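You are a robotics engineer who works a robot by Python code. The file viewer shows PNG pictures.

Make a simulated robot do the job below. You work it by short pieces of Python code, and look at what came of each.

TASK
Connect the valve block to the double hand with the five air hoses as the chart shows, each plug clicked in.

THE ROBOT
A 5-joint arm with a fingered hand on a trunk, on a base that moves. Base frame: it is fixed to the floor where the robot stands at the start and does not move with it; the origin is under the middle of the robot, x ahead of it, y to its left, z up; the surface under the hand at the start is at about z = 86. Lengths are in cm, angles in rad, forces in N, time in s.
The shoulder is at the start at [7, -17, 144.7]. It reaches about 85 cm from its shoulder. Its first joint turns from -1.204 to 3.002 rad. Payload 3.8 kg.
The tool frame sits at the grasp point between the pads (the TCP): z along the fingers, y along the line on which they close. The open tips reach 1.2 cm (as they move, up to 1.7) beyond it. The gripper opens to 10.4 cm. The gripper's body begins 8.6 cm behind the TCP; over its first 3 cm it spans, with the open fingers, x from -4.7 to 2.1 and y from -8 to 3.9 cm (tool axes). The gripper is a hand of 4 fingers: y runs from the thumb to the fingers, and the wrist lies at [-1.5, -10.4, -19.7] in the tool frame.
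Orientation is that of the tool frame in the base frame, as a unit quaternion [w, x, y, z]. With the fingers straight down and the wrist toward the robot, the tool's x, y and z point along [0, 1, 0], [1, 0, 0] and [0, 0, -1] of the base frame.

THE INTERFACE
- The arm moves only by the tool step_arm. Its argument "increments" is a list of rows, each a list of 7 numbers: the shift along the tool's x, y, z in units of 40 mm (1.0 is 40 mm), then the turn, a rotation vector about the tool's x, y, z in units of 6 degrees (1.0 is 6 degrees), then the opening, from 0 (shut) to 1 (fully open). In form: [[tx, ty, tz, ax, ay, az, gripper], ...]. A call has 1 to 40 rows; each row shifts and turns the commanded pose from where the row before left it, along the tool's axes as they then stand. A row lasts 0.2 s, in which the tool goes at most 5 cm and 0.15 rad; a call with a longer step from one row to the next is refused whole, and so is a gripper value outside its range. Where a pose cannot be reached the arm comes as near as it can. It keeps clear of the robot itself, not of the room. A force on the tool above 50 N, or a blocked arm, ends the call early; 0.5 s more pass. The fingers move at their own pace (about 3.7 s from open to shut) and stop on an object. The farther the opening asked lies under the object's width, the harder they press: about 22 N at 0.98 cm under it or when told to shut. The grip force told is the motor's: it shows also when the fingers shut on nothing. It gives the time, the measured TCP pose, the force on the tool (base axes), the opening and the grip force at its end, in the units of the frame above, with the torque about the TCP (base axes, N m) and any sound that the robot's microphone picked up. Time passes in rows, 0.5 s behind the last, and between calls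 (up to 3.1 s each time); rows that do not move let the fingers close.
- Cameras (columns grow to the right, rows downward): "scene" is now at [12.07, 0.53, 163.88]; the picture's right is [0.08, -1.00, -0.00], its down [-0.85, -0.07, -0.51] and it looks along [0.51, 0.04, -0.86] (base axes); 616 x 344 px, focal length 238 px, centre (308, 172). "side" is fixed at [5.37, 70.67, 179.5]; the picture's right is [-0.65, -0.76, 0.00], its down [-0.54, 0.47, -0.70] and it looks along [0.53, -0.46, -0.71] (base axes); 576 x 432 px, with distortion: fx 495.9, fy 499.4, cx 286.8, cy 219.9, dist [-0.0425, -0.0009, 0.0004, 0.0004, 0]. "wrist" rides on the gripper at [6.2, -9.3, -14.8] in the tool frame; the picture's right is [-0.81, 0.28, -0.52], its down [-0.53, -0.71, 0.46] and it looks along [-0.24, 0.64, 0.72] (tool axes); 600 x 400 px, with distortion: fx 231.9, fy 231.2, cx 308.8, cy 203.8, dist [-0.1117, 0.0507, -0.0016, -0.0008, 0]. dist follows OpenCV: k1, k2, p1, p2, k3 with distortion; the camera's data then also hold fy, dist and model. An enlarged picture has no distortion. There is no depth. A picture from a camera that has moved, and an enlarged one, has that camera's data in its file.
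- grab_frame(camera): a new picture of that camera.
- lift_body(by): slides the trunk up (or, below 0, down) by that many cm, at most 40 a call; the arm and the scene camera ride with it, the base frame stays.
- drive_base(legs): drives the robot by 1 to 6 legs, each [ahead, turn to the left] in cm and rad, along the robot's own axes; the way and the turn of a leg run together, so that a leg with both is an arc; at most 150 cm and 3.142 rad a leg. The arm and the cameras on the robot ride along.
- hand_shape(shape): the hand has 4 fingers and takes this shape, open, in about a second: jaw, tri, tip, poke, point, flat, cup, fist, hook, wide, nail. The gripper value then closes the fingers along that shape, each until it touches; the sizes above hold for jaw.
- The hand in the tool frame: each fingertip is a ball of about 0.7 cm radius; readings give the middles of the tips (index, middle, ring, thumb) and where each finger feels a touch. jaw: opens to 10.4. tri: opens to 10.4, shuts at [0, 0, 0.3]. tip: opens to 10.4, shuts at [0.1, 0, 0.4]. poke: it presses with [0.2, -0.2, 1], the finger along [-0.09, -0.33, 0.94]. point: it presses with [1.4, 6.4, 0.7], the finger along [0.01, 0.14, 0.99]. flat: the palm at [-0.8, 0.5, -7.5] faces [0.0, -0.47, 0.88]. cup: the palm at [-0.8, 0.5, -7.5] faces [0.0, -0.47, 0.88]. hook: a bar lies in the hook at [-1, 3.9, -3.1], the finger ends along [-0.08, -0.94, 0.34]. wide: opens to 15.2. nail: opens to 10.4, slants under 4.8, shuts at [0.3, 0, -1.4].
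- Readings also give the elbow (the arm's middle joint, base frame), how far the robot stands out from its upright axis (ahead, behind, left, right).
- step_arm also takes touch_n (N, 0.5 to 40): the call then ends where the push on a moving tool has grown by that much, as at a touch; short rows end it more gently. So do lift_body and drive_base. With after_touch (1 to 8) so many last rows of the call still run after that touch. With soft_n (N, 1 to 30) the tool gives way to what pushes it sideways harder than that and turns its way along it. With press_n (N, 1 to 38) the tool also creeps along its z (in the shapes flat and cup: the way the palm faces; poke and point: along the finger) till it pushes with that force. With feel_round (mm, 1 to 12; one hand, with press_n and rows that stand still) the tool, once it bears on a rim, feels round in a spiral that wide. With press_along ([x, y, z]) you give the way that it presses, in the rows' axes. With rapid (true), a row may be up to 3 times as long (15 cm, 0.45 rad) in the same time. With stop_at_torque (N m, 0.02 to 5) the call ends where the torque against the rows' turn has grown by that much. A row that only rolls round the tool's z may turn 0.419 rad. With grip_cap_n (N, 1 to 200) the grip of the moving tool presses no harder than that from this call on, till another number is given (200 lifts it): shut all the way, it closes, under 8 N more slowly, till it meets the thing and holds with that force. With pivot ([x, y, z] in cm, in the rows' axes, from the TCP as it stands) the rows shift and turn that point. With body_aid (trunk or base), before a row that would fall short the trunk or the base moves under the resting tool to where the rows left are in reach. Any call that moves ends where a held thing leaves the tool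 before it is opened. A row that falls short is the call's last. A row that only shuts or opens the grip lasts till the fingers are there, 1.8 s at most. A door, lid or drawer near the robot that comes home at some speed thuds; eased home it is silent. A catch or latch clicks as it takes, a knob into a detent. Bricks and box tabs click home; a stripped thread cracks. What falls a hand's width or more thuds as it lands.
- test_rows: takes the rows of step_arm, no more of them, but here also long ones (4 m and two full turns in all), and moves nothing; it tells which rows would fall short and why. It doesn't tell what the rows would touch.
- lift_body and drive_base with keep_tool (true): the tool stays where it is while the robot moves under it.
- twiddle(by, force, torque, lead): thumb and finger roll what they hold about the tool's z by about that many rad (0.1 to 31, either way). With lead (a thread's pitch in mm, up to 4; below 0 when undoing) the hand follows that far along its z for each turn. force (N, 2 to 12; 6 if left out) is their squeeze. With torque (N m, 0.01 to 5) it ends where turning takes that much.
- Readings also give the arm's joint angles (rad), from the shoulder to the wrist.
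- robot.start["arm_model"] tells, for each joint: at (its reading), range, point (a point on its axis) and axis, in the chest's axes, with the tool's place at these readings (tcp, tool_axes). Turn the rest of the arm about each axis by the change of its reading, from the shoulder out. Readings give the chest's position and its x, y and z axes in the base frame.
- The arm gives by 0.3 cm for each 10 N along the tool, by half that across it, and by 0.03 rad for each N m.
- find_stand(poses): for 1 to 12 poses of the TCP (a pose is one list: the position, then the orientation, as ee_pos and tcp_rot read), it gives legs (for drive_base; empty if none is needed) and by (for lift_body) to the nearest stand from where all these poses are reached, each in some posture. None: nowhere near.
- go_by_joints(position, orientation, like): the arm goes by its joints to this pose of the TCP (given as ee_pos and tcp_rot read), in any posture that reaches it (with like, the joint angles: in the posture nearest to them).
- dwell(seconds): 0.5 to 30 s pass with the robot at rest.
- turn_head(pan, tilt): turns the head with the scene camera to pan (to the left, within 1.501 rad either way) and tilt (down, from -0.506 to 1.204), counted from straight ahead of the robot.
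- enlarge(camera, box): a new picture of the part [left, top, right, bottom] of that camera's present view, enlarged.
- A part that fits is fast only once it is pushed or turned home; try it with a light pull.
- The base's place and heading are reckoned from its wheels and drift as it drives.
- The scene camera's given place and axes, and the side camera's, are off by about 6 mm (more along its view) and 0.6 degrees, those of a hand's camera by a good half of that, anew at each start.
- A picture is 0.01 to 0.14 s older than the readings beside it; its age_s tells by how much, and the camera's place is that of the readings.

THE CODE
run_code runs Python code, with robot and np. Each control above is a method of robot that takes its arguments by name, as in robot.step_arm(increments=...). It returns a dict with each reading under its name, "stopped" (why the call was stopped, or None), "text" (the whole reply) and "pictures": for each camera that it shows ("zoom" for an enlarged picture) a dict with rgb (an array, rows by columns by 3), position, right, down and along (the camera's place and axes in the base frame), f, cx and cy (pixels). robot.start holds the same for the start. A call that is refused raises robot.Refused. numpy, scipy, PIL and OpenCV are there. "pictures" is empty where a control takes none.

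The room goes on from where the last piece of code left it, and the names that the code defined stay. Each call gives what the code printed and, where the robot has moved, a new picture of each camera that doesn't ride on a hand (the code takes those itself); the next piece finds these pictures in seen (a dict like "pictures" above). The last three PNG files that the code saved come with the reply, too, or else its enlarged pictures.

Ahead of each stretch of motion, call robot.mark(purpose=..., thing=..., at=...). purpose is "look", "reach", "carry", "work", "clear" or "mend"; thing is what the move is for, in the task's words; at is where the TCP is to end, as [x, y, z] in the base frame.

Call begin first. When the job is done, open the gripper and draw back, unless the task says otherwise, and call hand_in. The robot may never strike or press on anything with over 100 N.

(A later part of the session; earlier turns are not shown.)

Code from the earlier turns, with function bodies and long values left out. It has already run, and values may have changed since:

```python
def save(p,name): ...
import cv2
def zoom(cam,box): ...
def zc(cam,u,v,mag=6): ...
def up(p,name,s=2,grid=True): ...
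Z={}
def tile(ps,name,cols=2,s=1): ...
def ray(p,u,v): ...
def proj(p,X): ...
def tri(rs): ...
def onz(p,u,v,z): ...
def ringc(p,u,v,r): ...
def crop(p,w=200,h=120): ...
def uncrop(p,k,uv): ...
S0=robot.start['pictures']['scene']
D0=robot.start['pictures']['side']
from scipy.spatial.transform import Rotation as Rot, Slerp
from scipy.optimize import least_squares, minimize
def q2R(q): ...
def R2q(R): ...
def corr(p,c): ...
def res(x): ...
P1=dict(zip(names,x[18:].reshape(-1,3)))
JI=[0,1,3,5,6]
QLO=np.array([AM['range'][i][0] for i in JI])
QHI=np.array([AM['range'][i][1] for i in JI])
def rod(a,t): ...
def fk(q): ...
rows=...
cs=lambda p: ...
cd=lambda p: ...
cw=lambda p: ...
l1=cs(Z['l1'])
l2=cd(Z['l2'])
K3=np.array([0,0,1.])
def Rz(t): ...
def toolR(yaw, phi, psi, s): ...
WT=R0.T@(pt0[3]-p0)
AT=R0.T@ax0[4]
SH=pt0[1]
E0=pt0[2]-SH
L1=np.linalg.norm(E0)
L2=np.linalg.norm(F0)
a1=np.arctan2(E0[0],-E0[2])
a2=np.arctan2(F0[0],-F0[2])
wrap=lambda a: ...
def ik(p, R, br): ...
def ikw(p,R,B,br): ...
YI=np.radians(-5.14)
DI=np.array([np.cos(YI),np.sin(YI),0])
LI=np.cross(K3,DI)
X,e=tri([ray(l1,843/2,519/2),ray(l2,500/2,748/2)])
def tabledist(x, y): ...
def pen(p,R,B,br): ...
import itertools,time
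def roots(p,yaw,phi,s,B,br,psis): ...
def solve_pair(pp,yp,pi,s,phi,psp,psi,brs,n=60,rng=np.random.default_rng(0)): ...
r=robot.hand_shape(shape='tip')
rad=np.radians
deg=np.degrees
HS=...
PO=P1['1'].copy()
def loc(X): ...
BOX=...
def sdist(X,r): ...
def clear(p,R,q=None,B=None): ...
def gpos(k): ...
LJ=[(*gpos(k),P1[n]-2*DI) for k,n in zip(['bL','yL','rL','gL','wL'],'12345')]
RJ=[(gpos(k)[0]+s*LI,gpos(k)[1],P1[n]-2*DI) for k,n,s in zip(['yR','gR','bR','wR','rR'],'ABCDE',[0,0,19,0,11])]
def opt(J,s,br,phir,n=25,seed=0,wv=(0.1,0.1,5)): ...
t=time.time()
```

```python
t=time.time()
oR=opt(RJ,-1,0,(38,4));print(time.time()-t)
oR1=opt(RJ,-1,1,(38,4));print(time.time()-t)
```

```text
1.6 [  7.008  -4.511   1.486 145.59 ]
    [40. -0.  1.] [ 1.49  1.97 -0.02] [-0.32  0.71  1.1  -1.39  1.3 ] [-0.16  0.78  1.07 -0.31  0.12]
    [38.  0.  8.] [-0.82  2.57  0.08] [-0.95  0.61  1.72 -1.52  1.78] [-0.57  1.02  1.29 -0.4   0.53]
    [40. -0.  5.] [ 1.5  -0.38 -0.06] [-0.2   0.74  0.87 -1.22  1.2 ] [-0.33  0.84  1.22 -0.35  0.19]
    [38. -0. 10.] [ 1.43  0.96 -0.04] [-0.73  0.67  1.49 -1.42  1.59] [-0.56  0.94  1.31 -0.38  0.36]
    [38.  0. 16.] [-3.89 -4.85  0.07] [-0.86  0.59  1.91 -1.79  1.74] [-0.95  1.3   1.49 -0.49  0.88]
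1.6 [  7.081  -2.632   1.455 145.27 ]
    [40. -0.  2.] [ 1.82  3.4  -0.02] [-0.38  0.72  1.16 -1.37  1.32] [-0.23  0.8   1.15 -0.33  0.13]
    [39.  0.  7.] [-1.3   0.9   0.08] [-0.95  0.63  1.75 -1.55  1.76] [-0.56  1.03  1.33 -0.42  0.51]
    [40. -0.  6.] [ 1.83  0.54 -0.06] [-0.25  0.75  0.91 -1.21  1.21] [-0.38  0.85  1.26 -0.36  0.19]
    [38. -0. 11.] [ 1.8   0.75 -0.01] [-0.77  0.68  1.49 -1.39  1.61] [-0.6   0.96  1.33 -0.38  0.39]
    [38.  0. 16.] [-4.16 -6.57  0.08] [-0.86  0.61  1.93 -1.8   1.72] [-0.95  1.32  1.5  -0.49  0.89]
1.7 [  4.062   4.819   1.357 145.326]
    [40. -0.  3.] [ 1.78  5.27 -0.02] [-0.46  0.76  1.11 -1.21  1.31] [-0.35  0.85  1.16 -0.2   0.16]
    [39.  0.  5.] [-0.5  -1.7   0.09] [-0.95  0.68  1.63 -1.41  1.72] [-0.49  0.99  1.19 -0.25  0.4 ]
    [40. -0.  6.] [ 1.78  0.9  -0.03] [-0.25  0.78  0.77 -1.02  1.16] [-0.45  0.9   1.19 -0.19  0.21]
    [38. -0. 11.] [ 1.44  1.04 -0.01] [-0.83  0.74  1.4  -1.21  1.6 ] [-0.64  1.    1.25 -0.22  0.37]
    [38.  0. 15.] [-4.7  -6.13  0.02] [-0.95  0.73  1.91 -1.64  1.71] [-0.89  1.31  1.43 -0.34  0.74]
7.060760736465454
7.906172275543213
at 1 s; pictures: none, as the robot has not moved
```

```python
def vik(W,A,B,br=0):
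    # W,A: (...,3) wrist point and roll axis in base frame; B (...,4)
    c,s=np.cos(B[...,2]),np.sin(B[...,2]);dx=W[...,0]-B[...,0];dy=W[...,1]-B[...,1]
    wx=c*dx+s*dy-SH[0];wy=-s*dx+c*dy-SH[1];wz=W[...,2]-B[...,3]
    ax=c*A[...,0]+s*A[...,1];ay=-s*A[...,0]+c*A[...,1];az=A[...,2]
    with np.errstate(invalid='ignore'):
        q4=np.arccos((wx*wx+wy*wy+wz*wz-L1*L1-L2*L2)/(2*L1*L2))+a1-a2
        x0=E0[0]+L2*np.sin(a2+q4);z0=E0[2]-L2*np.cos(a2+q4)
        q2=np.arcsin(wy/z0)
    if br: q2=np.pi-q2
    q1=wrap(np.arctan2(wx,-wz)-np.arctan2(x0,-z0*np.cos(q2)))
    bx=np.cos(q1)*ax+np.sin(q1)*az;bz=-np.sin(q1)*ax+np.cos(q1)*az
    cy=np.cos(q2)*ay-np.sin(q2)*bz;cz=np.sin(q2)*ay+np.cos(q2)*bz
    q6=wrap(np.arctan2(bx,-cz)-q4)
    ok=(q1>-1.03)&(q1<2.8)&(q2>0.1)&(q2<2.45)&(q4>.55)&(q4<2.35)&(abs(q6)<1.88)
    return np.where(ok,cy,np.nan)
def scan(J,s,xs,ys,ths,hs,phis,psis,psi0=10,br=0,dmin=22):
    G=np.array(list(itertools.product(xs,ys,ths,hs)),float)
    G=G[((np.array([41.09,-31.68])-G[:,:2])@DI[:2]>dmin)&(np.hypot(G[:,0]-55.4,G[:,1]-75.4)>33)&(np.hypot(G[:,0]-26,G[:,1]+37)>33)]
    cost=np.full((len(G),len(J)),1e3);best=np.zeros((len(G),len(J),3))
    for j,(pp,yp,pi) in enumerate(J):
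        for phi in phis:
            def ee(p,y,ps): R=toolR(y,rad(phi),rad(ps),s);return vik(p+R@WT,R@AT,G,br)
            e0,e1=ee(pp,yp,-2),ee(pp,yp,2);psp=-2+4*e0/(e0-e1)
            prev=ee(pi,YI,psis[0])
            for a,b in zip(psis[:-1],psis[1:]):
                cur=ee(pi,YI,b);psi=np.where(prev*cur<=0,a+(b-a)*prev/(prev-cur),np.nan);prev=cur
                c=(psp/2)**2+((psi-psi0)/15)**2+((phi-np.mean(phis))/10)**2
                m=c<cost[:,j];cost[m,j]=c[m];best[m,j]=np.c_[np.full(m.sum(),phi),psp[m],psi[m]]
    return G,cost,best
RJ0=[(*gpos(k),P1[n]-2*DI) for k,n in zip(['yR','gR','bR','wR','rR'],'ABCDE')]
t=time.time()
hs=np.arange(112,149,3)
G,cost,best=scan(RJ0,-1,np.arange(0,28,4),np.arange(-15,50,5),np.arange(-.4,1.9,.05),hs,np.arange(32,49,2),np.arange(-10,41,10))
print(time.time()-t)
c2=cost.reshape(-1,len(hs),5);G2=G.reshape(-1,len(hs),4)[:,0,:3];tot=c2.min(1).sum(1)
for th in np.arange(-.4,1.9,.2):
    m=np.where(abs(G2[:,2]-th-.075)<.1)[0];i=m[np.argmin(tot[m])];k=c2[i].argmin(0)
    print(G2[i],round(tot[i],1),hs[k],[np.round(best.reshape(-1,len(hs),5,3)[i,k[j],j]).tolist() for j in range(5)])
t1=cost.sum(1)
for i in np.argsort(t1)[:6]: print(G[i],round(t1[i],1),np.round(best[i]).tolist())
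```

```text
6.32236647605896
[  0.  -15.   -0.4] 5000.0 [112 112 112 112 112] [[0.0, 0.0, 0.0], [0.0, 0.0, 0.0], [0.0, 0.0, 0.0], [0.0, 0.0, 0.0], [0.0, 0.0, 0.0]]
[  0.  -15.   -0.2] 5000.0 [112 112 112 112 112] [[0.0, 0.0, 0.0], [0.0, 0.0, 0.0], [0.0, 0.0, 0.0], [0.0, 0.0, 0.0], [0.0, 0.0, 0.0]]
[  0. -15.  -0.] 5000.0 [112 112 112 112 112] [[0.0, 0.0, 0.0], [0.0, 0.0, 0.0], [0.0, 0.0, 0.0], [0.0, 0.0, 0.0], [0.0, 0.0, 0.0]]
[20.   40.    0.35] 2071.6 [145 112 130 133 112] [[32.0, 12.0, 40.0], [0.0, 0.0, 0.0], [48.0, -0.0, -3.0], [48.0, 11.0, 3.0], [0.0, 0.0, 0.0]]
[24.   45.    0.55] 534.0 [136 145 139 145 145] [[42.0, 8.0, 16.0], [46.0, 31.0, 0.0], [42.0, 4.0, 33.0], [38.0, 19.0, 12.0], [38.0, 27.0, -4.0]]
[12.   15.    0.75] 184.7 [127 130 139 127 142] [[32.0, -0.0, 35.0], [40.0, 6.0, 37.0], [40.0, 1.0, 39.0], [48.0, 0.0, 1.0], [48.0, 26.0, -9.0]]
[4.   5.   0.95] 33.7 [127 133 139 130 136] [[34.0, -0.0, 37.0], [40.0, 3.0, 39.0], [46.0, 1.0, 39.0], [48.0, 1.0, -8.0], [48.0, 8.0, -3.0]]
[ 0.   -5.    1.15] 14.3 [127 136 142 133 136] [[36.0, -1.0, 35.0], [38.0, 1.0, 38.0], [44.0, 0.0, 38.0], [48.0, 1.0, -9.0], [46.0, 1.0, -5.0]]
[  4.  -10.    1.3] 11.1 [133 139 145 139 136] [[38.0, 0.0, 35.0], [38.0, 3.0, 40.0], [46.0, 0.0, 0.0], [42.0, -0.0, -5.0], [42.0, 0.0, 2.0]]
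[  4.   -10.     1.45] 4.1 [136 142 148 145 139] [[48.0, -0.0, -2.0], [44.0, 1.0, -2.0], [46.0, -2.0, 9.0], [44.0, -1.0, 7.0], [46.0, -0.0, 14.0]]
[  4.  -10.    1.6] 29.1 [145 148 148 148 145] [[48.0, 1.0, 8.0], [44.0, -1.0, 6.0], [42.0, -10.0, 7.0], [48.0, -3.0, 19.0], [42.0, 1.0, 16.0]]
[12.  -5.   1.8] 95.7 [148 148 148 148 148] [[48.0, -12.0, 20.0], [40.0, 0.0, 16.0], [34.0, -8.0, 17.0], [34.0, -5.0, 21.0], [48.0, 11.0, 35.0]]
[  4.    -5.     1.45 145.  ] 25.7 [[42.0, 1.0, -4.0], [40.0, 1.0, -3.0], [48.0, -7.0, 13.0], [48.0, -1.0, 17.0], [42.0, 6.0, 15.0]]
[  4.   -5.    1.5 148. ] 26.7 [[40.0, 1.0, -5.0], [38.0, 2.0, -3.0], [42.0, -6.0, 7.0], [46.0, -1.0, 17.0], [40.0, 8.0, 14.0]]
[  4.  -10.    1.5 145. ] 27.4 [[40.0, 1.0, -9.0], [42.0, 1.0, -2.0], [48.0, -9.0, 12.0], [48.0, -2.0, 15.0], [40.0, 4.0, 10.0]]
[  4.   -5.    1.4 145. ] 28.4 [[42.0, 5.0, -7.0], [38.0, 2.0, -9.0], [48.0, -5.0, 12.0], [44.0, -0.0, 10.0], [38.0, 7.0, 8.0]]
[  4.    0.    1.4 145. ] 29.1 [[42.0, 0.0, -3.0], [38.0, 2.0, -3.0], [48.0, -5.0, 15.0], [46.0, -1.0, 17.0], [46.0, 8.0, 22.0]]
[  4.    -5.     1.45 148.  ] 30.3 [[40.0, 4.0, -8.0], [36.0, 3.0, -9.0], [44.0, -4.0, 8.0], [42.0, 0.0, 9.0], [38.0, 8.0, 10.0]]
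at 1 s; pictures: none, as the robot has not moved
```

```python
hs=np.arange(131,148.1,1.5)
G,cost,best=scan(RJ0,-1,np.arange(-2,12,1.5),np.arange(-16,2,1.5),np.arange(1.25,1.7,.025),hs,np.arange(33,48,2),np.arange(-10,31,10),psi0=6)
c2=cost.reshape(-1,len(hs),5);G2=G.reshape(-1,len(hs),4)[:,0,:3];tot=c2.min(1).sum(1)
for i in np.argsort(tot)[:10]:
    k=c2[i].argmin(0);print(G2[i],round(tot[i],1),hs[k],[np.round(best.reshape(-1,len(hs),5,3)[i,k[j],j]).tolist() for j in range(5)])
ST=dict(r)
def upd(r,show=True):
    ST.update({k:v for k,v in r.items() if k!='pictures'})
    if show: print('\n'.join(l for l in r['text'].split('\n') if not l.startswith(('stands','chest axes','head pan','trunk tr','elbow','shape'))))
    return r
def pose(): return np.array(ST['ee_pos'],float),q2R(ST['tcp_rot'])
def base():
    c=ST['chest position'];a=ST['chest axes'][0];return np.array([c[0],c[1],np.arctan2(a[1],a[0]),c[2]])
def joints(): return np.array(ST['joint angles'])[JI]
def eres(p,R,B,br=0):
    o=ikw(p,R,B,br)
    if o is None: raise ValueError('out of reach %s'%p)
    return o[1]
def project(p,R,B,br=0,axis=None,piv=np.zeros(3)):
    # turn R (about axis, or least) so that the pose is reachable; the tool point piv stays at p
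    for it in range(30):
        e=eres(p-R@piv,R,B,br)
        if abs(e)<1e-5: break
        A=np.eye(3) if axis is None else [axis]
        g=np.array([(eres(p-rod(a,1e-4)@R@piv,rod(a,1e-4)@R,B,br)-e)/1e-4 for a in A])
        w=-e*g/(g@g)@np.array(A);n=np.linalg.norm(w);R=rod(w/n,min(n,.1))@R
    return p-R@piv,R
def torows(ps,g,start=None):
    p,R=start or pose();rows=[]
    gs=np.broadcast_to(g,len(ps))
    for (p2,R2),gg in zip(ps,gs):
        rows.append([float(v) for v in np.r_[R.T@(p2-p)/4,Rot.from_matrix(R.T@R2).as_rotvec()/rad(6),gg]]);p,R=p2,R2
    return rows
def timed(fun,v=3.5,w=.12,N=80):
    us=np.linspace(0,1,N+1);ps=[fun(u) for u in us]
    d=[max(np.linalg.norm(b[0]-a[0])/v,Rot.from_matrix(a[1].T@b[1]).magnitude()/w) for a,b in zip(ps[:-1],ps[1:])]
    s=np.r_[0,np.cumsum(d)];n=int(np.ceil(s[-1]))+2
    sp=np.minimum(1,np.minimum(np.arange(1,n+1),np.arange(n,0,-1))/3);t=np.cumsum(sp)/sp.sum()*s[-1]
    return [fun(u) for u in np.interp(t,s,us)]
def fkw(q,B):
    p,R=fk(q)[:2];return Rz(B[2])@p+[B[0],B[1],B[3]],Rz(B[2])@R
def report(ps,B,br=0):
    qs=np.array([ikw(p,R,B,br)[0] for p,R in ps]);cl=[clear(p,R,q,B) for (p,R),q in zip(ps,qs)]
    print('rows',len(ps),'qmin',qs.min(0),'qmax',qs.max(0),'dq',abs(np.diff(qs,axis=0)).max().round(2) if len(ps)>1 else 0,'hand clr',round(min(c[0].min() for c in cl),2),'arm clr',round(min(c[1].min() for c in cl),1),'e',max(abs(eres(p,R,B,br)) for p,R in ps).round(3))
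print(fkw(joints(),base()),pose())
```

```text
[  4.   -11.5    1.45] 2.9 [137.  141.5 147.5 146.  140. ] [[45.0, 0.0, -7.0], [43.0, 0.0, -5.0], [47.0, -2.0, 10.0], [41.0, -0.0, 2.0], [41.0, 0.0, 8.0]]
[  4.    -10.      1.425] 3.3 [137.  140.  147.5 146.  140. ] [[45.0, 0.0, -7.0], [43.0, -1.0, -5.0], [47.0, -1.0, 10.0], [41.0, 0.0, 2.0], [43.0, 1.0, 10.0]]
[  2.5 -10.    1.4] 3.3 [134.  140.  147.5 144.5 140. ] [[47.0, 1.0, -9.0], [45.0, 0.0, -5.0], [45.0, -0.0, 1.0], [43.0, 0.0, 2.0], [41.0, -0.0, 6.0]]
[  4.    -11.5     1.425] 3.5 [135.5 141.5 147.5 144.5 138.5] [[45.0, 1.0, -9.0], [41.0, 1.0, -9.0], [47.0, -0.0, 10.0], [43.0, 0.0, 3.0], [43.0, -0.0, 9.0]]
[ 4.    -8.5    1.425] 3.5 [138.5 141.5 147.5 146.  140. ] [[45.0, 0.0, -6.0], [43.0, 0.0, -3.0], [47.0, -1.0, 11.0], [41.0, -0.0, 4.0], [45.0, 2.0, 14.0]]
[ 4.  -8.5  1.4] 3.5 [137.  140.  147.5 144.5 138.5] [[45.0, 1.0, -8.0], [43.0, -0.0, -5.0], [47.0, -0.0, 10.0], [43.0, 0.0, 5.0], [47.0, 1.0, 14.0]]
[  4.  -10.    1.4] 3.5 [135.5 140.  147.5 144.5 138.5] [[45.0, 1.0, -10.0], [43.0, 1.0, -6.0], [47.0, 0.0, 9.0], [41.0, -0.0, 1.0], [45.0, 1.0, 11.0]]
[  2.5   -11.5     1.425] 3.5 [134.  140.  147.5 144.5 141.5] [[47.0, 1.0, -9.0], [45.0, -0.0, -5.0], [45.0, -1.0, 2.0], [43.0, -0.0, 2.0], [39.0, 1.0, 3.0]]
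[  4.   -10.     1.45] 3.6 [138.5 141.5 147.5 146.  140. ] [[45.0, -0.0, -5.0], [45.0, 0.0, -1.0], [47.0, -2.0, 11.0], [43.0, 0.0, 6.0], [45.0, 1.0, 13.0]]
[ 2.5   -8.5    1.375] 4.0 [134.  140.  147.5 143.  140. ] [[47.0, 1.0, -9.0], [45.0, 1.0, -5.0], [45.0, 0.0, 1.0], [45.0, 0.0, 4.0], [43.0, 1.0, 8.0]]
(array([ 56.363, -44.739, 115.238]), array([[-0.,  1., -0.],
       [ 1.,  0., -0.],
       [-0., -0., -1.]])) (array([ 56.18, -44.65, 115.29]), array([[ 0.,  1.,  0.],
       [ 1.,  0.,  0.],
       [ 0.,  0., -1.]]))
at 1 s; pictures: none, as the robot has not moved
```

```python
robot.mark(purpose='look',thing='air hoses and the floor at the right',at=ST['ee_pos'])
r=upd(robot.turn_head(pan=-1.2,tilt=0.98),False)
B1=np.array([4,-9,1.425,138.]);pp,yp,pi=RJ0[0]
ph,Rh=project(pp+[0,0,19],toolR(yp,rad(45),0,-1),B1)
qh=ikw(ph,Rh,B1,0)[0];print(qh,fkw(qh,base()))
q0=joints();B=base()
ps=timed(lambda u:fkw(q0+(qh-q0)*u,B))
print(np.array([p for p,R in ps]))
rows=torows(ps,np.linspace(1,.34,len(ps)),start=fkw(q0,B));print(robot.test_rows(increments=rows)['text'])
```

```text
Traceback (most recent call last):
  File "code15", line 5, in <module>
    ph,Rh=project(pp+[0,0,19],toolR(yp,rad(45),0,-1),B1)
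          ~~~~~~~^^^^^^^^^^^^^^^^^^^^^^^^^^^^^^^^^^^^^^^
  File "code14", line 23, in project
    e=eres(p-R@piv,R,B,br)
  File "code14", line 18, in eres
    if o is None: raise ValueError('out of reach %s'%p)
                  ^^^^^^^^^^^^^^^^^^^^^^^^^^^^^^^^^^^^^
ValueError: out of reach [ 67.916   1.048 106.159]
at 3 s; pictures: scene, side
```

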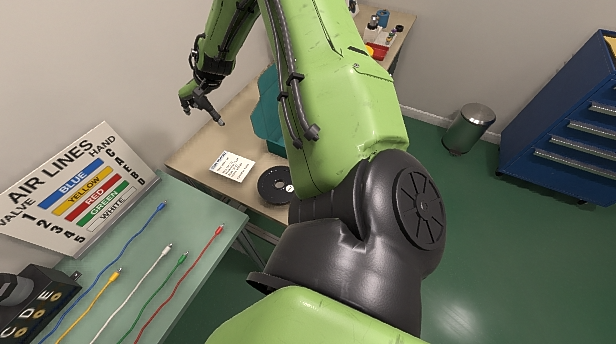

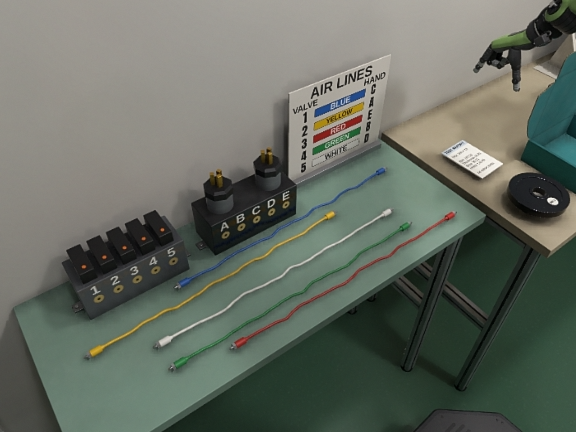

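```python
print('box',tri([ray(cs(S0),499,218),ray(cd(D0),528,143)]),tri([ray(cs(S0),540,182),ray(cd(D0),550,62)]))
B1=np.array([4,-9,1.425,138.]);pp,yp,pi=RJ0[0]
for d in ([0,0,0],[0,0,4],[-2,0,7],[-5,0,10],[-8,0,13]):
    try:
        ph,Rh=project(pp+d,toolR(yp,rad(45),0,-1),B1);qh=ikw(ph,Rh,B1,0)[0];print(d,qh,deg(Rot.from_matrix(Rh@toolR(yp,rad(45),0,-1).T).as_rotvec()),fkw(qh,base())[0])
    except ValueError as e: print(e)
q0=joints();B=base()
ps=timed(lambda u:fkw(q0+(qh-q0)*u,B))
print(np.array([p for p,R in ps]))
rows=torows(ps,np.linspace(1,.34,len(ps)),start=fkw(q0,B));print(robot.test_rows(increments=rows)['text'])
```

```text
box (array([ 43.407, -51.344,  97.938]), [np.float64(1.1327667928885585), np.float64(1.1327667928885452)]) (array([ 40.979, -40.43 , 125.133]), [np.float64(2.757844748851419), np.float64(2.757844748851422)])
[0, 0, 0] [-0.131  0.801  1.221 -1.665  1.069] [ 0.121  0.104 -0.012] [ 19.305 -62.02   93.764]
[0, 0, 4] [-0.168  0.854  1.344 -1.799  1.064] [-3.    -2.393  0.159] [ 19.305 -62.018  97.763]
[-2, 0, 7] [-0.219  0.882  1.499 -1.947  1.081] [-5.275 -4.168  0.283] [ 19.014 -60.039 100.761]
[-5, 0, 10] [-0.267  0.903  1.673 -2.111  1.102] [-7.07  -5.615  0.455] [ 18.578 -57.069 103.76 ]
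[-8, 0, 13] [-0.294  0.919  1.831 -2.269  1.111] [-8.407 -6.599  0.512] [ 18.143 -54.1   106.758]
[[ 56.568 -45.763 115.51 ]
 [ 56.746 -47.686 115.979]
 [ 56.715 -50.616 116.683]
 [ 56.298 -53.558 117.349]
 [ 55.473 -56.457 117.93 ]
 [ 54.23  -59.249 118.38 ]
 [ 52.573 -61.86  118.654]
 [ 50.527 -64.211 118.715]
 [ 48.133 -66.225 118.536]
 [ 45.453 -67.827 118.103]
 [ 42.561 -68.957 117.421]
 [ 39.542 -69.569 116.513]
 [ 36.483 -69.638 115.416]
 [ 33.468 -69.162 114.184]
 [ 30.571 -68.16  112.877]
 [ 27.856 -66.67  111.558]
 [ 25.383 -64.757 110.298]
 [ 23.173 -62.485 109.15 ]
 [ 21.233 -59.915 108.155]
 [ 19.559 -57.103 107.348]
 [ 18.587 -55.119 106.929]
 [ 18.143 -54.1   106.758]]
would fall short: row 19, 20, 21, 22 (row 19: joint 4 at its end (1 is at the shoulder); short by 1.6 cm and 0.052 rad; no clear posture reaches the last pose from here; with body_aid the robot looks for a place from which the rows are in reach)
fingertips at the last pose, as now bent (base frame): [[18.5, -59.6, 107.4], [21.1, -52.7, 110.3], [20.8, -52.2, 112.0], [17.2, -48.0, 106.0]]
at 3 s; pictures: scene, side
```

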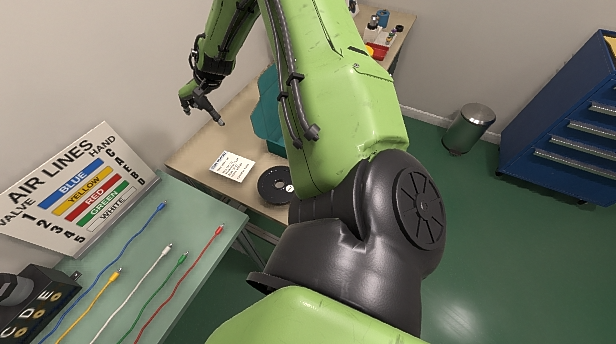

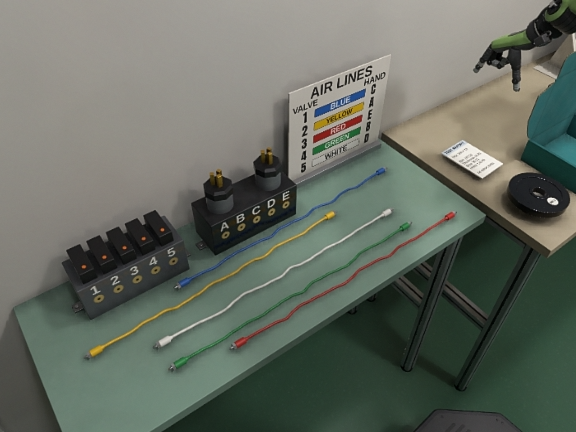

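```python
Z['bx']=zoom('side',[436,30,576,190]);S1=seen['scene']
tile([cv2.resize(S0['rgb'][160:310,470:616],None,fx=4,fy=4,interpolation=cv2.INTER_CUBIC),Z['bx']],'a.png',2,1.5)
for uv in [(540,182),(513,200),(499,218),(516,281),(610,172)]:
    print(uv,[(np.round(onz(cs(S0),*uv,z),1).tolist(),np.round((proj(cd(Z['bx']),onz(cs(S0),*uv,z))+[584,0])*1.5).tolist()) for z in (86,96,106,116)])
```

```text
(540, 182) [([63.4, -80.0, 86.0], [1447.0, 345.0]), ([56.8, -69.5, 96.0], [1493.0, 319.0]), ([50.2, -59.1, 106.0], [1548.0, 288.0]), ([43.7, -48.6, 116.0], [1618.0, 249.0])]
(513, 200) [([54.9, -67.5, 86.0], [1457.0, 448.0]), ([49.4, -58.7, 96.0], [1505.0, 417.0]), ([44.0, -49.9, 106.0], [1563.0, 379.0]), ([38.5, -41.0, 116.0], [1636.0, 331.0])]
(499, 218) [([47.6, -60.5, 86.0], [1494.0, 529.0]), ([43.0, -52.6, 96.0], [1543.0, 493.0]), ([38.5, -44.6, 106.0], [1601.0, 449.0]), ([34.0, -36.7, 116.0], [1673.0, 394.0])]
(516, 281) [([27.8, -59.2, 86.0], [1742.0, 671.0]), ([25.8, -51.5, 96.0], [1782.0, 625.0]), ([23.9, -43.7, 106.0], [1830.0, 570.0]), ([21.9, -35.9, 116.0], [1889.0, 502.0])]
(610, 172) [([70.3, -107.9, 86.0], [1545.0, 202.0]), ([62.8, -93.8, 96.0], [1583.0, 184.0]), ([55.4, -79.8, 106.0], [1629.0, 162.0]), ([47.9, -65.7, 116.0], [1689.0, 134.0])]
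at 3 s; pictures: a.png
```

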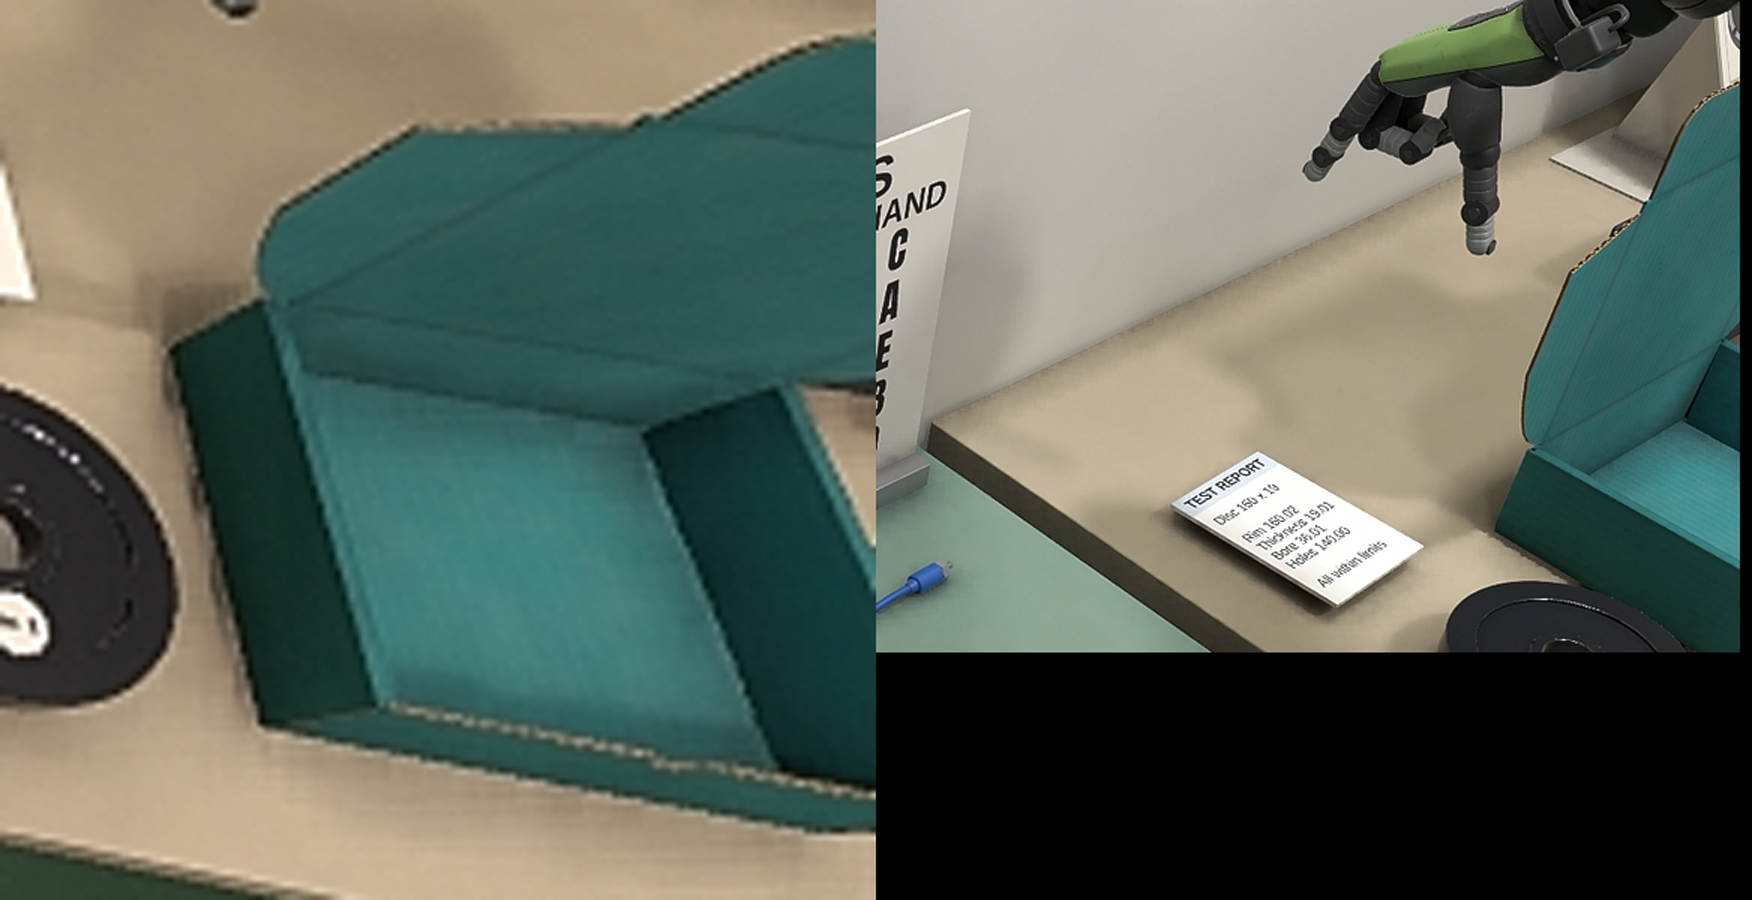

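```python
print(loc(np.array([[48,-55,109],[48,-63,117],[44,-53,97],[27.8,-59.2,86],[47.6,-60.5,86]])))
BOX=np.r_[BOX[:9],[[-27,-17,-150,-115,80,119],[-43,-19,-150,-120,80,96]]]
q0=joints();B=base();p_,R_=fkw(q0,B)
Rg=Rz(-B1[2])@toolR(yp,rad(45),0,-1)
def fe(q):
    p,R=fkw(q,B);return np.r_[p-[19,-49,103],Rot.from_matrix(R@Rg.T).as_rotvec()*5,max(0,-1.85-q[3])*100,max(0,-1-q[0])*100]
qh=least_squares(fe,[-.4,.9,1.7,-1.8,1.2]).x;print(qh,fe(qh))
def bez(cp,u):
    cp=np.array(cp,float)
    while len(cp)>1: cp=cp[:-1]*(1-u)+cp[1:]*u
    return cp[0]
ph,Rh=fkw(qh,B);sl=Slerp([0,1],Rot.from_matrix([R_,Rh]))
def fp(x):
    r=[]
    for u in np.linspace(0,1,13)[1:-1]:
        q=bez([q0,x[:5],x[5:],qh],u);p,R=fkw(q,B)
        r+=list(p-bez([p_,[35,-40,114],ph],u))+list(Rot.from_matrix(R@sl(u).as_matrix().T).as_rotvec()*8)+list(np.maximum(0,QLO+.08-q)*100)
    return np.array(r)
x=least_squares(fp,np.r_[q0*2/3+qh/3,q0/3+qh*2/3]).x;cp=[q0,x[:5],x[5:],qh];print(np.array(cp))
ps=timed(lambda u:fkw(bez(cp,u),B),v=3)
print(np.array([np.r_[p,clear(p,R).min(),sdist(p+R@[0,6,0],1)] for p,R in ps]))
rows=torows(ps,np.maximum(.36,np.linspace(.95,.2,len(ps))),start=fkw(q0,B));print(robot.test_rows(increments=rows)['text'])
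def legend(B,leg,u=1):
    a,t=leg[0]*u,leg[1]*u;c=a*np.sinc(t/2/np.pi)
    return np.array([B[0]+c*np.cos(B[2]+t/2),B[1]+c*np.sin(B[2]+t/2),B[2]+t,B[3]])
Bq=B
for leg in [[8.7,1.425],[-14.2,0]]:
    for u in np.linspace(0,1,9): p,R=fkw(qh,legend(Bq,leg,u));print(p,clear(p,R).min().round(1))
    Bq=legend(Bq,leg)
print(Bq)
```

```text
[[ -20.883 -117.237  109.   ]
 [ -20.166 -125.205  117.   ]
 [ -25.046 -115.604   97.   ]
 [ -40.625 -123.23    86.   ]
 [ -20.789 -122.751   86.   ]]
[-0.71   1.014  2.2   -1.851  1.52 ] [-0.047 -0.15  -0.413 -0.311 -1.378  1.911  0.11   0.   ]
[[-0.925  2.285  1.513  0.056  2.285]
 [-0.577  1.596  2.622 -1.513  1.663]
 [-0.707  1.143  2.5   -1.708  1.298]
 [-0.71   1.014  2.2   -1.851  1.52 ]]
[[ 55.757 -44.85  114.868   6.09   11.679]
 [ 54.312 -44.753 114.179   5.431  10.531]
 [ 51.837 -44.284 113.493   5.39    8.992]
 [ 49.116 -43.669 113.201   5.872   7.948]
 [ 46.354 -43.18  113.113   6.277   7.572]
 [ 43.561 -42.925 113.006   6.447   7.179]
 [ 40.77  -42.919 112.723   6.576   6.531]
 [ 38.024 -43.123 112.186   7.376   5.673]
 [ 35.358 -43.484 111.387   8.23    5.096]
 [ 32.79  -43.959 110.36    8.958   5.706]
 [ 30.316 -44.524 109.159   9.958   7.245]
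 [ 27.925 -45.176 107.842  11.28    9.303]
 [ 25.598 -45.929 106.464  12.855  11.649]
 [ 23.32  -46.813 105.081  11.856   9.725]
 [ 21.086 -47.874 103.754  10.351   8.054]
 [ 19.636 -48.706 102.944   9.728   7.568]
 [ 18.953 -49.15  102.587   9.563   7.571]]
every row is in reach
fingertips at the last pose, as now bent (base frame): [[21.2, -54.2, 103.3], [19.8, -47.3, 107.1], [18.7, -47.3, 108.5], [16.1, -43.7, 101.7]]
[ 18.953 -49.15  102.587] 9.6
[ 28.404 -44.935 102.587] 10.5
[ 36.958 -39.112 102.587] 11.3
[ 44.346 -31.866 102.587] 16.1
[ 50.333 -23.426 102.587] 16.1
[ 54.729 -14.058 102.587] 16.1
[ 57.397  -4.06  102.587] 16.1
[ 58.25    6.253 102.587] 13.8
[ 57.263  16.554 102.587] 16.1
[ 57.263  16.554 102.587] 16.1
[ 57.005  14.798 102.587] 16.1
[ 56.747  13.041 102.587] 16.1
[ 56.489  11.285 102.587] 16.1
[ 56.231   9.529 102.587] 16.1
[ 55.973   7.773 102.587] 16.1
[ 55.716   6.017 102.587] 16.1
[ 55.458   4.261 102.587] 16.1
[ 55.2     2.504 102.587] 16.1
[  4.058  -9.061   1.425 144.6  ]
at 3 s; pictures: scene, side
```

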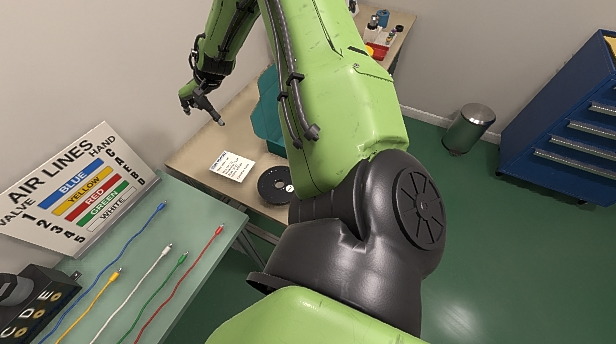

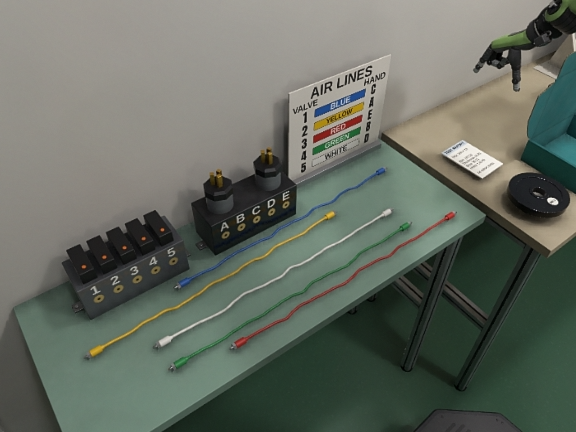

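```python
robot.mark(purpose='reach',thing='yellow air hose, right plug',at=[67.9,1.0,87.2])
rows=torows(ps,np.maximum(.3,np.linspace(.95,.2,len(ps))),start=fkw(q0,B))
r=upd(robot.step_arm(increments=rows))
print(fkw(joints(),base())[0],qh)
if not r['stopped'] and abs(joints()-qh).max()<.1:
    r=upd(robot.drive_base(legs=[[8.7,1.425],[-14.2,0]]))
    save(robot.grab_frame(camera='wrist')['pictures']['wrist'],'a.png')
```

```text
clock: 6.6
ee_pos: [18.83, -48.9, 102.59]
tcp_rot: [0.121, 0.941, 0.202, -0.245]
force: [0.1, -0.4, -0.4]
wrist_torque: [0.03, 0.02, -0.01]
finger_gap: 3.07
gripper_force: 0.1
fingertips: [[-0.02, 2.21, 0.4], [-0.7, -0.4, -4.71], [-2.52, -0.71, -5.58], [0.04, -2.34, 0.27]]
joint angles: [-0.714, 1.012, 0.0, 2.201, 0.0, -1.848, 1.517]
joints allow a turn about the tool's z of: [0.0, 0.0]
robot x, y, heading: [-0.11, 0.06, 0.005]
chest position: [0.07, -0.23, 144.6]
[ 18.778 -49.058 102.461] [-0.71   1.014  2.2   -1.851  1.52 ]
clock: 11.9
ee_pos: [54.95, 2.09, 102.56]
tcp_rot: [0.251, 0.581, 0.767, -0.105]
force: [-0.6, -0.2, -1.0]
wrist_torque: [0.06, 0.0, -0.01]
finger_gap: 3.06
gripper_force: 0.2
fingertips: [[-0.02, 2.21, 0.4], [-0.7, -0.4, -4.71], [-2.52, -0.71, -5.58], [0.04, -2.34, 0.27]]
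joint angles: [-0.716, 1.016, 0.0, 2.203, 0.0, -1.847, 1.518]
robot x, y, heading: [3.84, -8.94, 1.419]
chest position: [3.87, -9.09, 144.79]
at 12 s; pictures: scene, side, a.png
```

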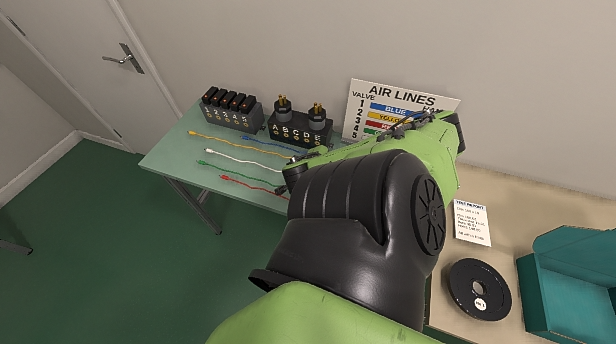

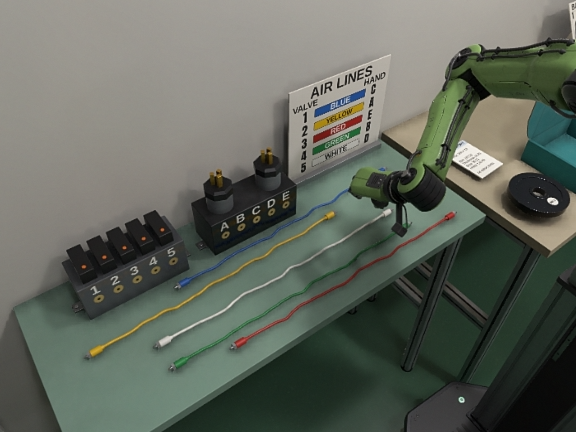

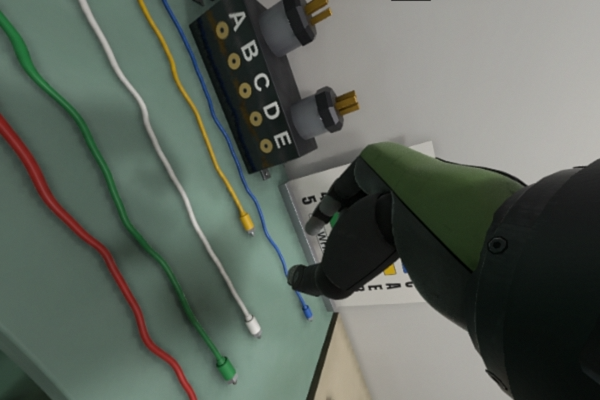

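```python
from scipy import ndimage as ni
CF={'scene':cs,'side':cd,'wrist':cw}
def frame(cam): return robot.grab_frame(camera=cam)['pictures'][cam]
def zat(cam,X,mag=6,fr=None):
    fr=fr or frame(cam);u,v=proj(CF[cam](fr),X);return zc(cam,u,v,mag)
def ringfit(p,cam,X,win=None):
    pc=CF[cam](p);t=np.linspace(0,2*np.pi,60)
    el=proj(pc,X+1.1*(np.cos(t)[:,None]*LI+np.sin(t)[:,None]*K3));area=cv2.contourArea(el.astype('float32'))
    M=cv2.moments(el.astype('float32'));cen=np.array([M['m10'],M['m01']])/M['m00'];off=cen-proj(pc,X)
    im=cv2.GaussianBlur(np.asarray(p['rgb']).astype('float32'),(0,0),.8)
    s=(im[...,0]+im[...,1])/2-im[...,2]-np.maximum(0,im[...,1]-im[...,0])*2
    m=ni.binary_fill_holes(s>22);l,n=ni.label(m);best=None
    for k in range(1,n+1):
        mk=l==k;a=mk.sum()
        if a<.5*area or a>1.6*area: continue
        th=(np.median(s[mk])+np.median(s[ni.binary_dilation(mk,iterations=6)&~ni.binary_dilation(mk,iterations=3)]))/2
        mk=ni.binary_fill_holes((s>th)&ni.binary_dilation(mk,iterations=3))
        y,x=np.nonzero(mk);c=np.array([x.mean(),y.mean()]);d=np.linalg.norm(c-cen)
        if best is None or d<best[0]: best=(d,c-off,mk.sum()/area)
    return None if best is None else best[1:]
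fw=frame('wrist');fs=frame('scene');new=[]
for n in 'ABCDE':
    for cam,fr in (('wrist',fw),('scene',fs)):
        p=zat(cam,P1[n],fr=fr);o=ringfit(p,cam,P1[n]);print(n,cam,o,None if o is None else o[0]-proj(CF[cam](p),P1[n]));new.append((n,cam,p,o[0],.5))
for n in '135':
    p=zat('scene',P1[n],fr=fs);o=ringfit(p,'scene',P1[n]);print(n,o);new.append((n,'scene',p,o[0],.5))
W1={k:zat('wrist',gpos(k)[0],fr=fw) for k in ['yR','wR','gR','bR']}
W1['f']=zc('wrist',305,250,4);W1['E']=new[8][2]
tile(list(W1.values()),'a.png',2,1.5)
print({k:proj(cw(W1[k]),P1[k+'t'])*1.5 for k in ['yR','wR','gR','bR']})
```

```text
A wrist (array([314.712, 176.387]), np.float64(0.9914923337630445)) [15.763 36.353]
A scene (array([323.534, 171.416]), np.float64(1.0830833698827613)) [15.518 -0.702]
B wrist (array([317.379, 230.213]), np.float64(1.0165321014831674)) [13.768 31.86 ]
B scene (array([323.133, 172.094]), np.float64(1.0957855065303324)) [15.118 -0.04 ]
C wrist (array([313.014, 230.855]), np.float64(1.1452173254095666)) [ 7.121 28.592]
C scene (array([323.129, 172.655]), np.float64(1.0895177162134713)) [14.944  0.524]
D wrist (array([247.837,  64.739]), np.float64(1.2656912543947687)) [ -58.77  -138.877]
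D scene (array([260.581, 157.073]), np.float64(1.069564485470653)) [-47.424 -15.051]
E wrist (array([313.96 , 231.427]), np.float64(1.0318661803105749)) [ 8.516 28.543]
E scene (array([322.996, 173.917]), np.float64(1.0846677341413393)) [14.812  2.031]
1 (array([326.139, 167.255]), np.float64(1.0874818461454225))
3 (array([325.406, 168.273]), np.float64(1.0618326772708966))
5 (array([324.362, 169.479]), np.float64(1.0490167955573453))
{'yR': array([510.687, 430.838]), 'wR': array([508.86 , 408.242]), 'gR': array([517.904, 429.08 ]), 'bR': array([476.948, 377.196])}
at 12 s; pictures: a.png
```

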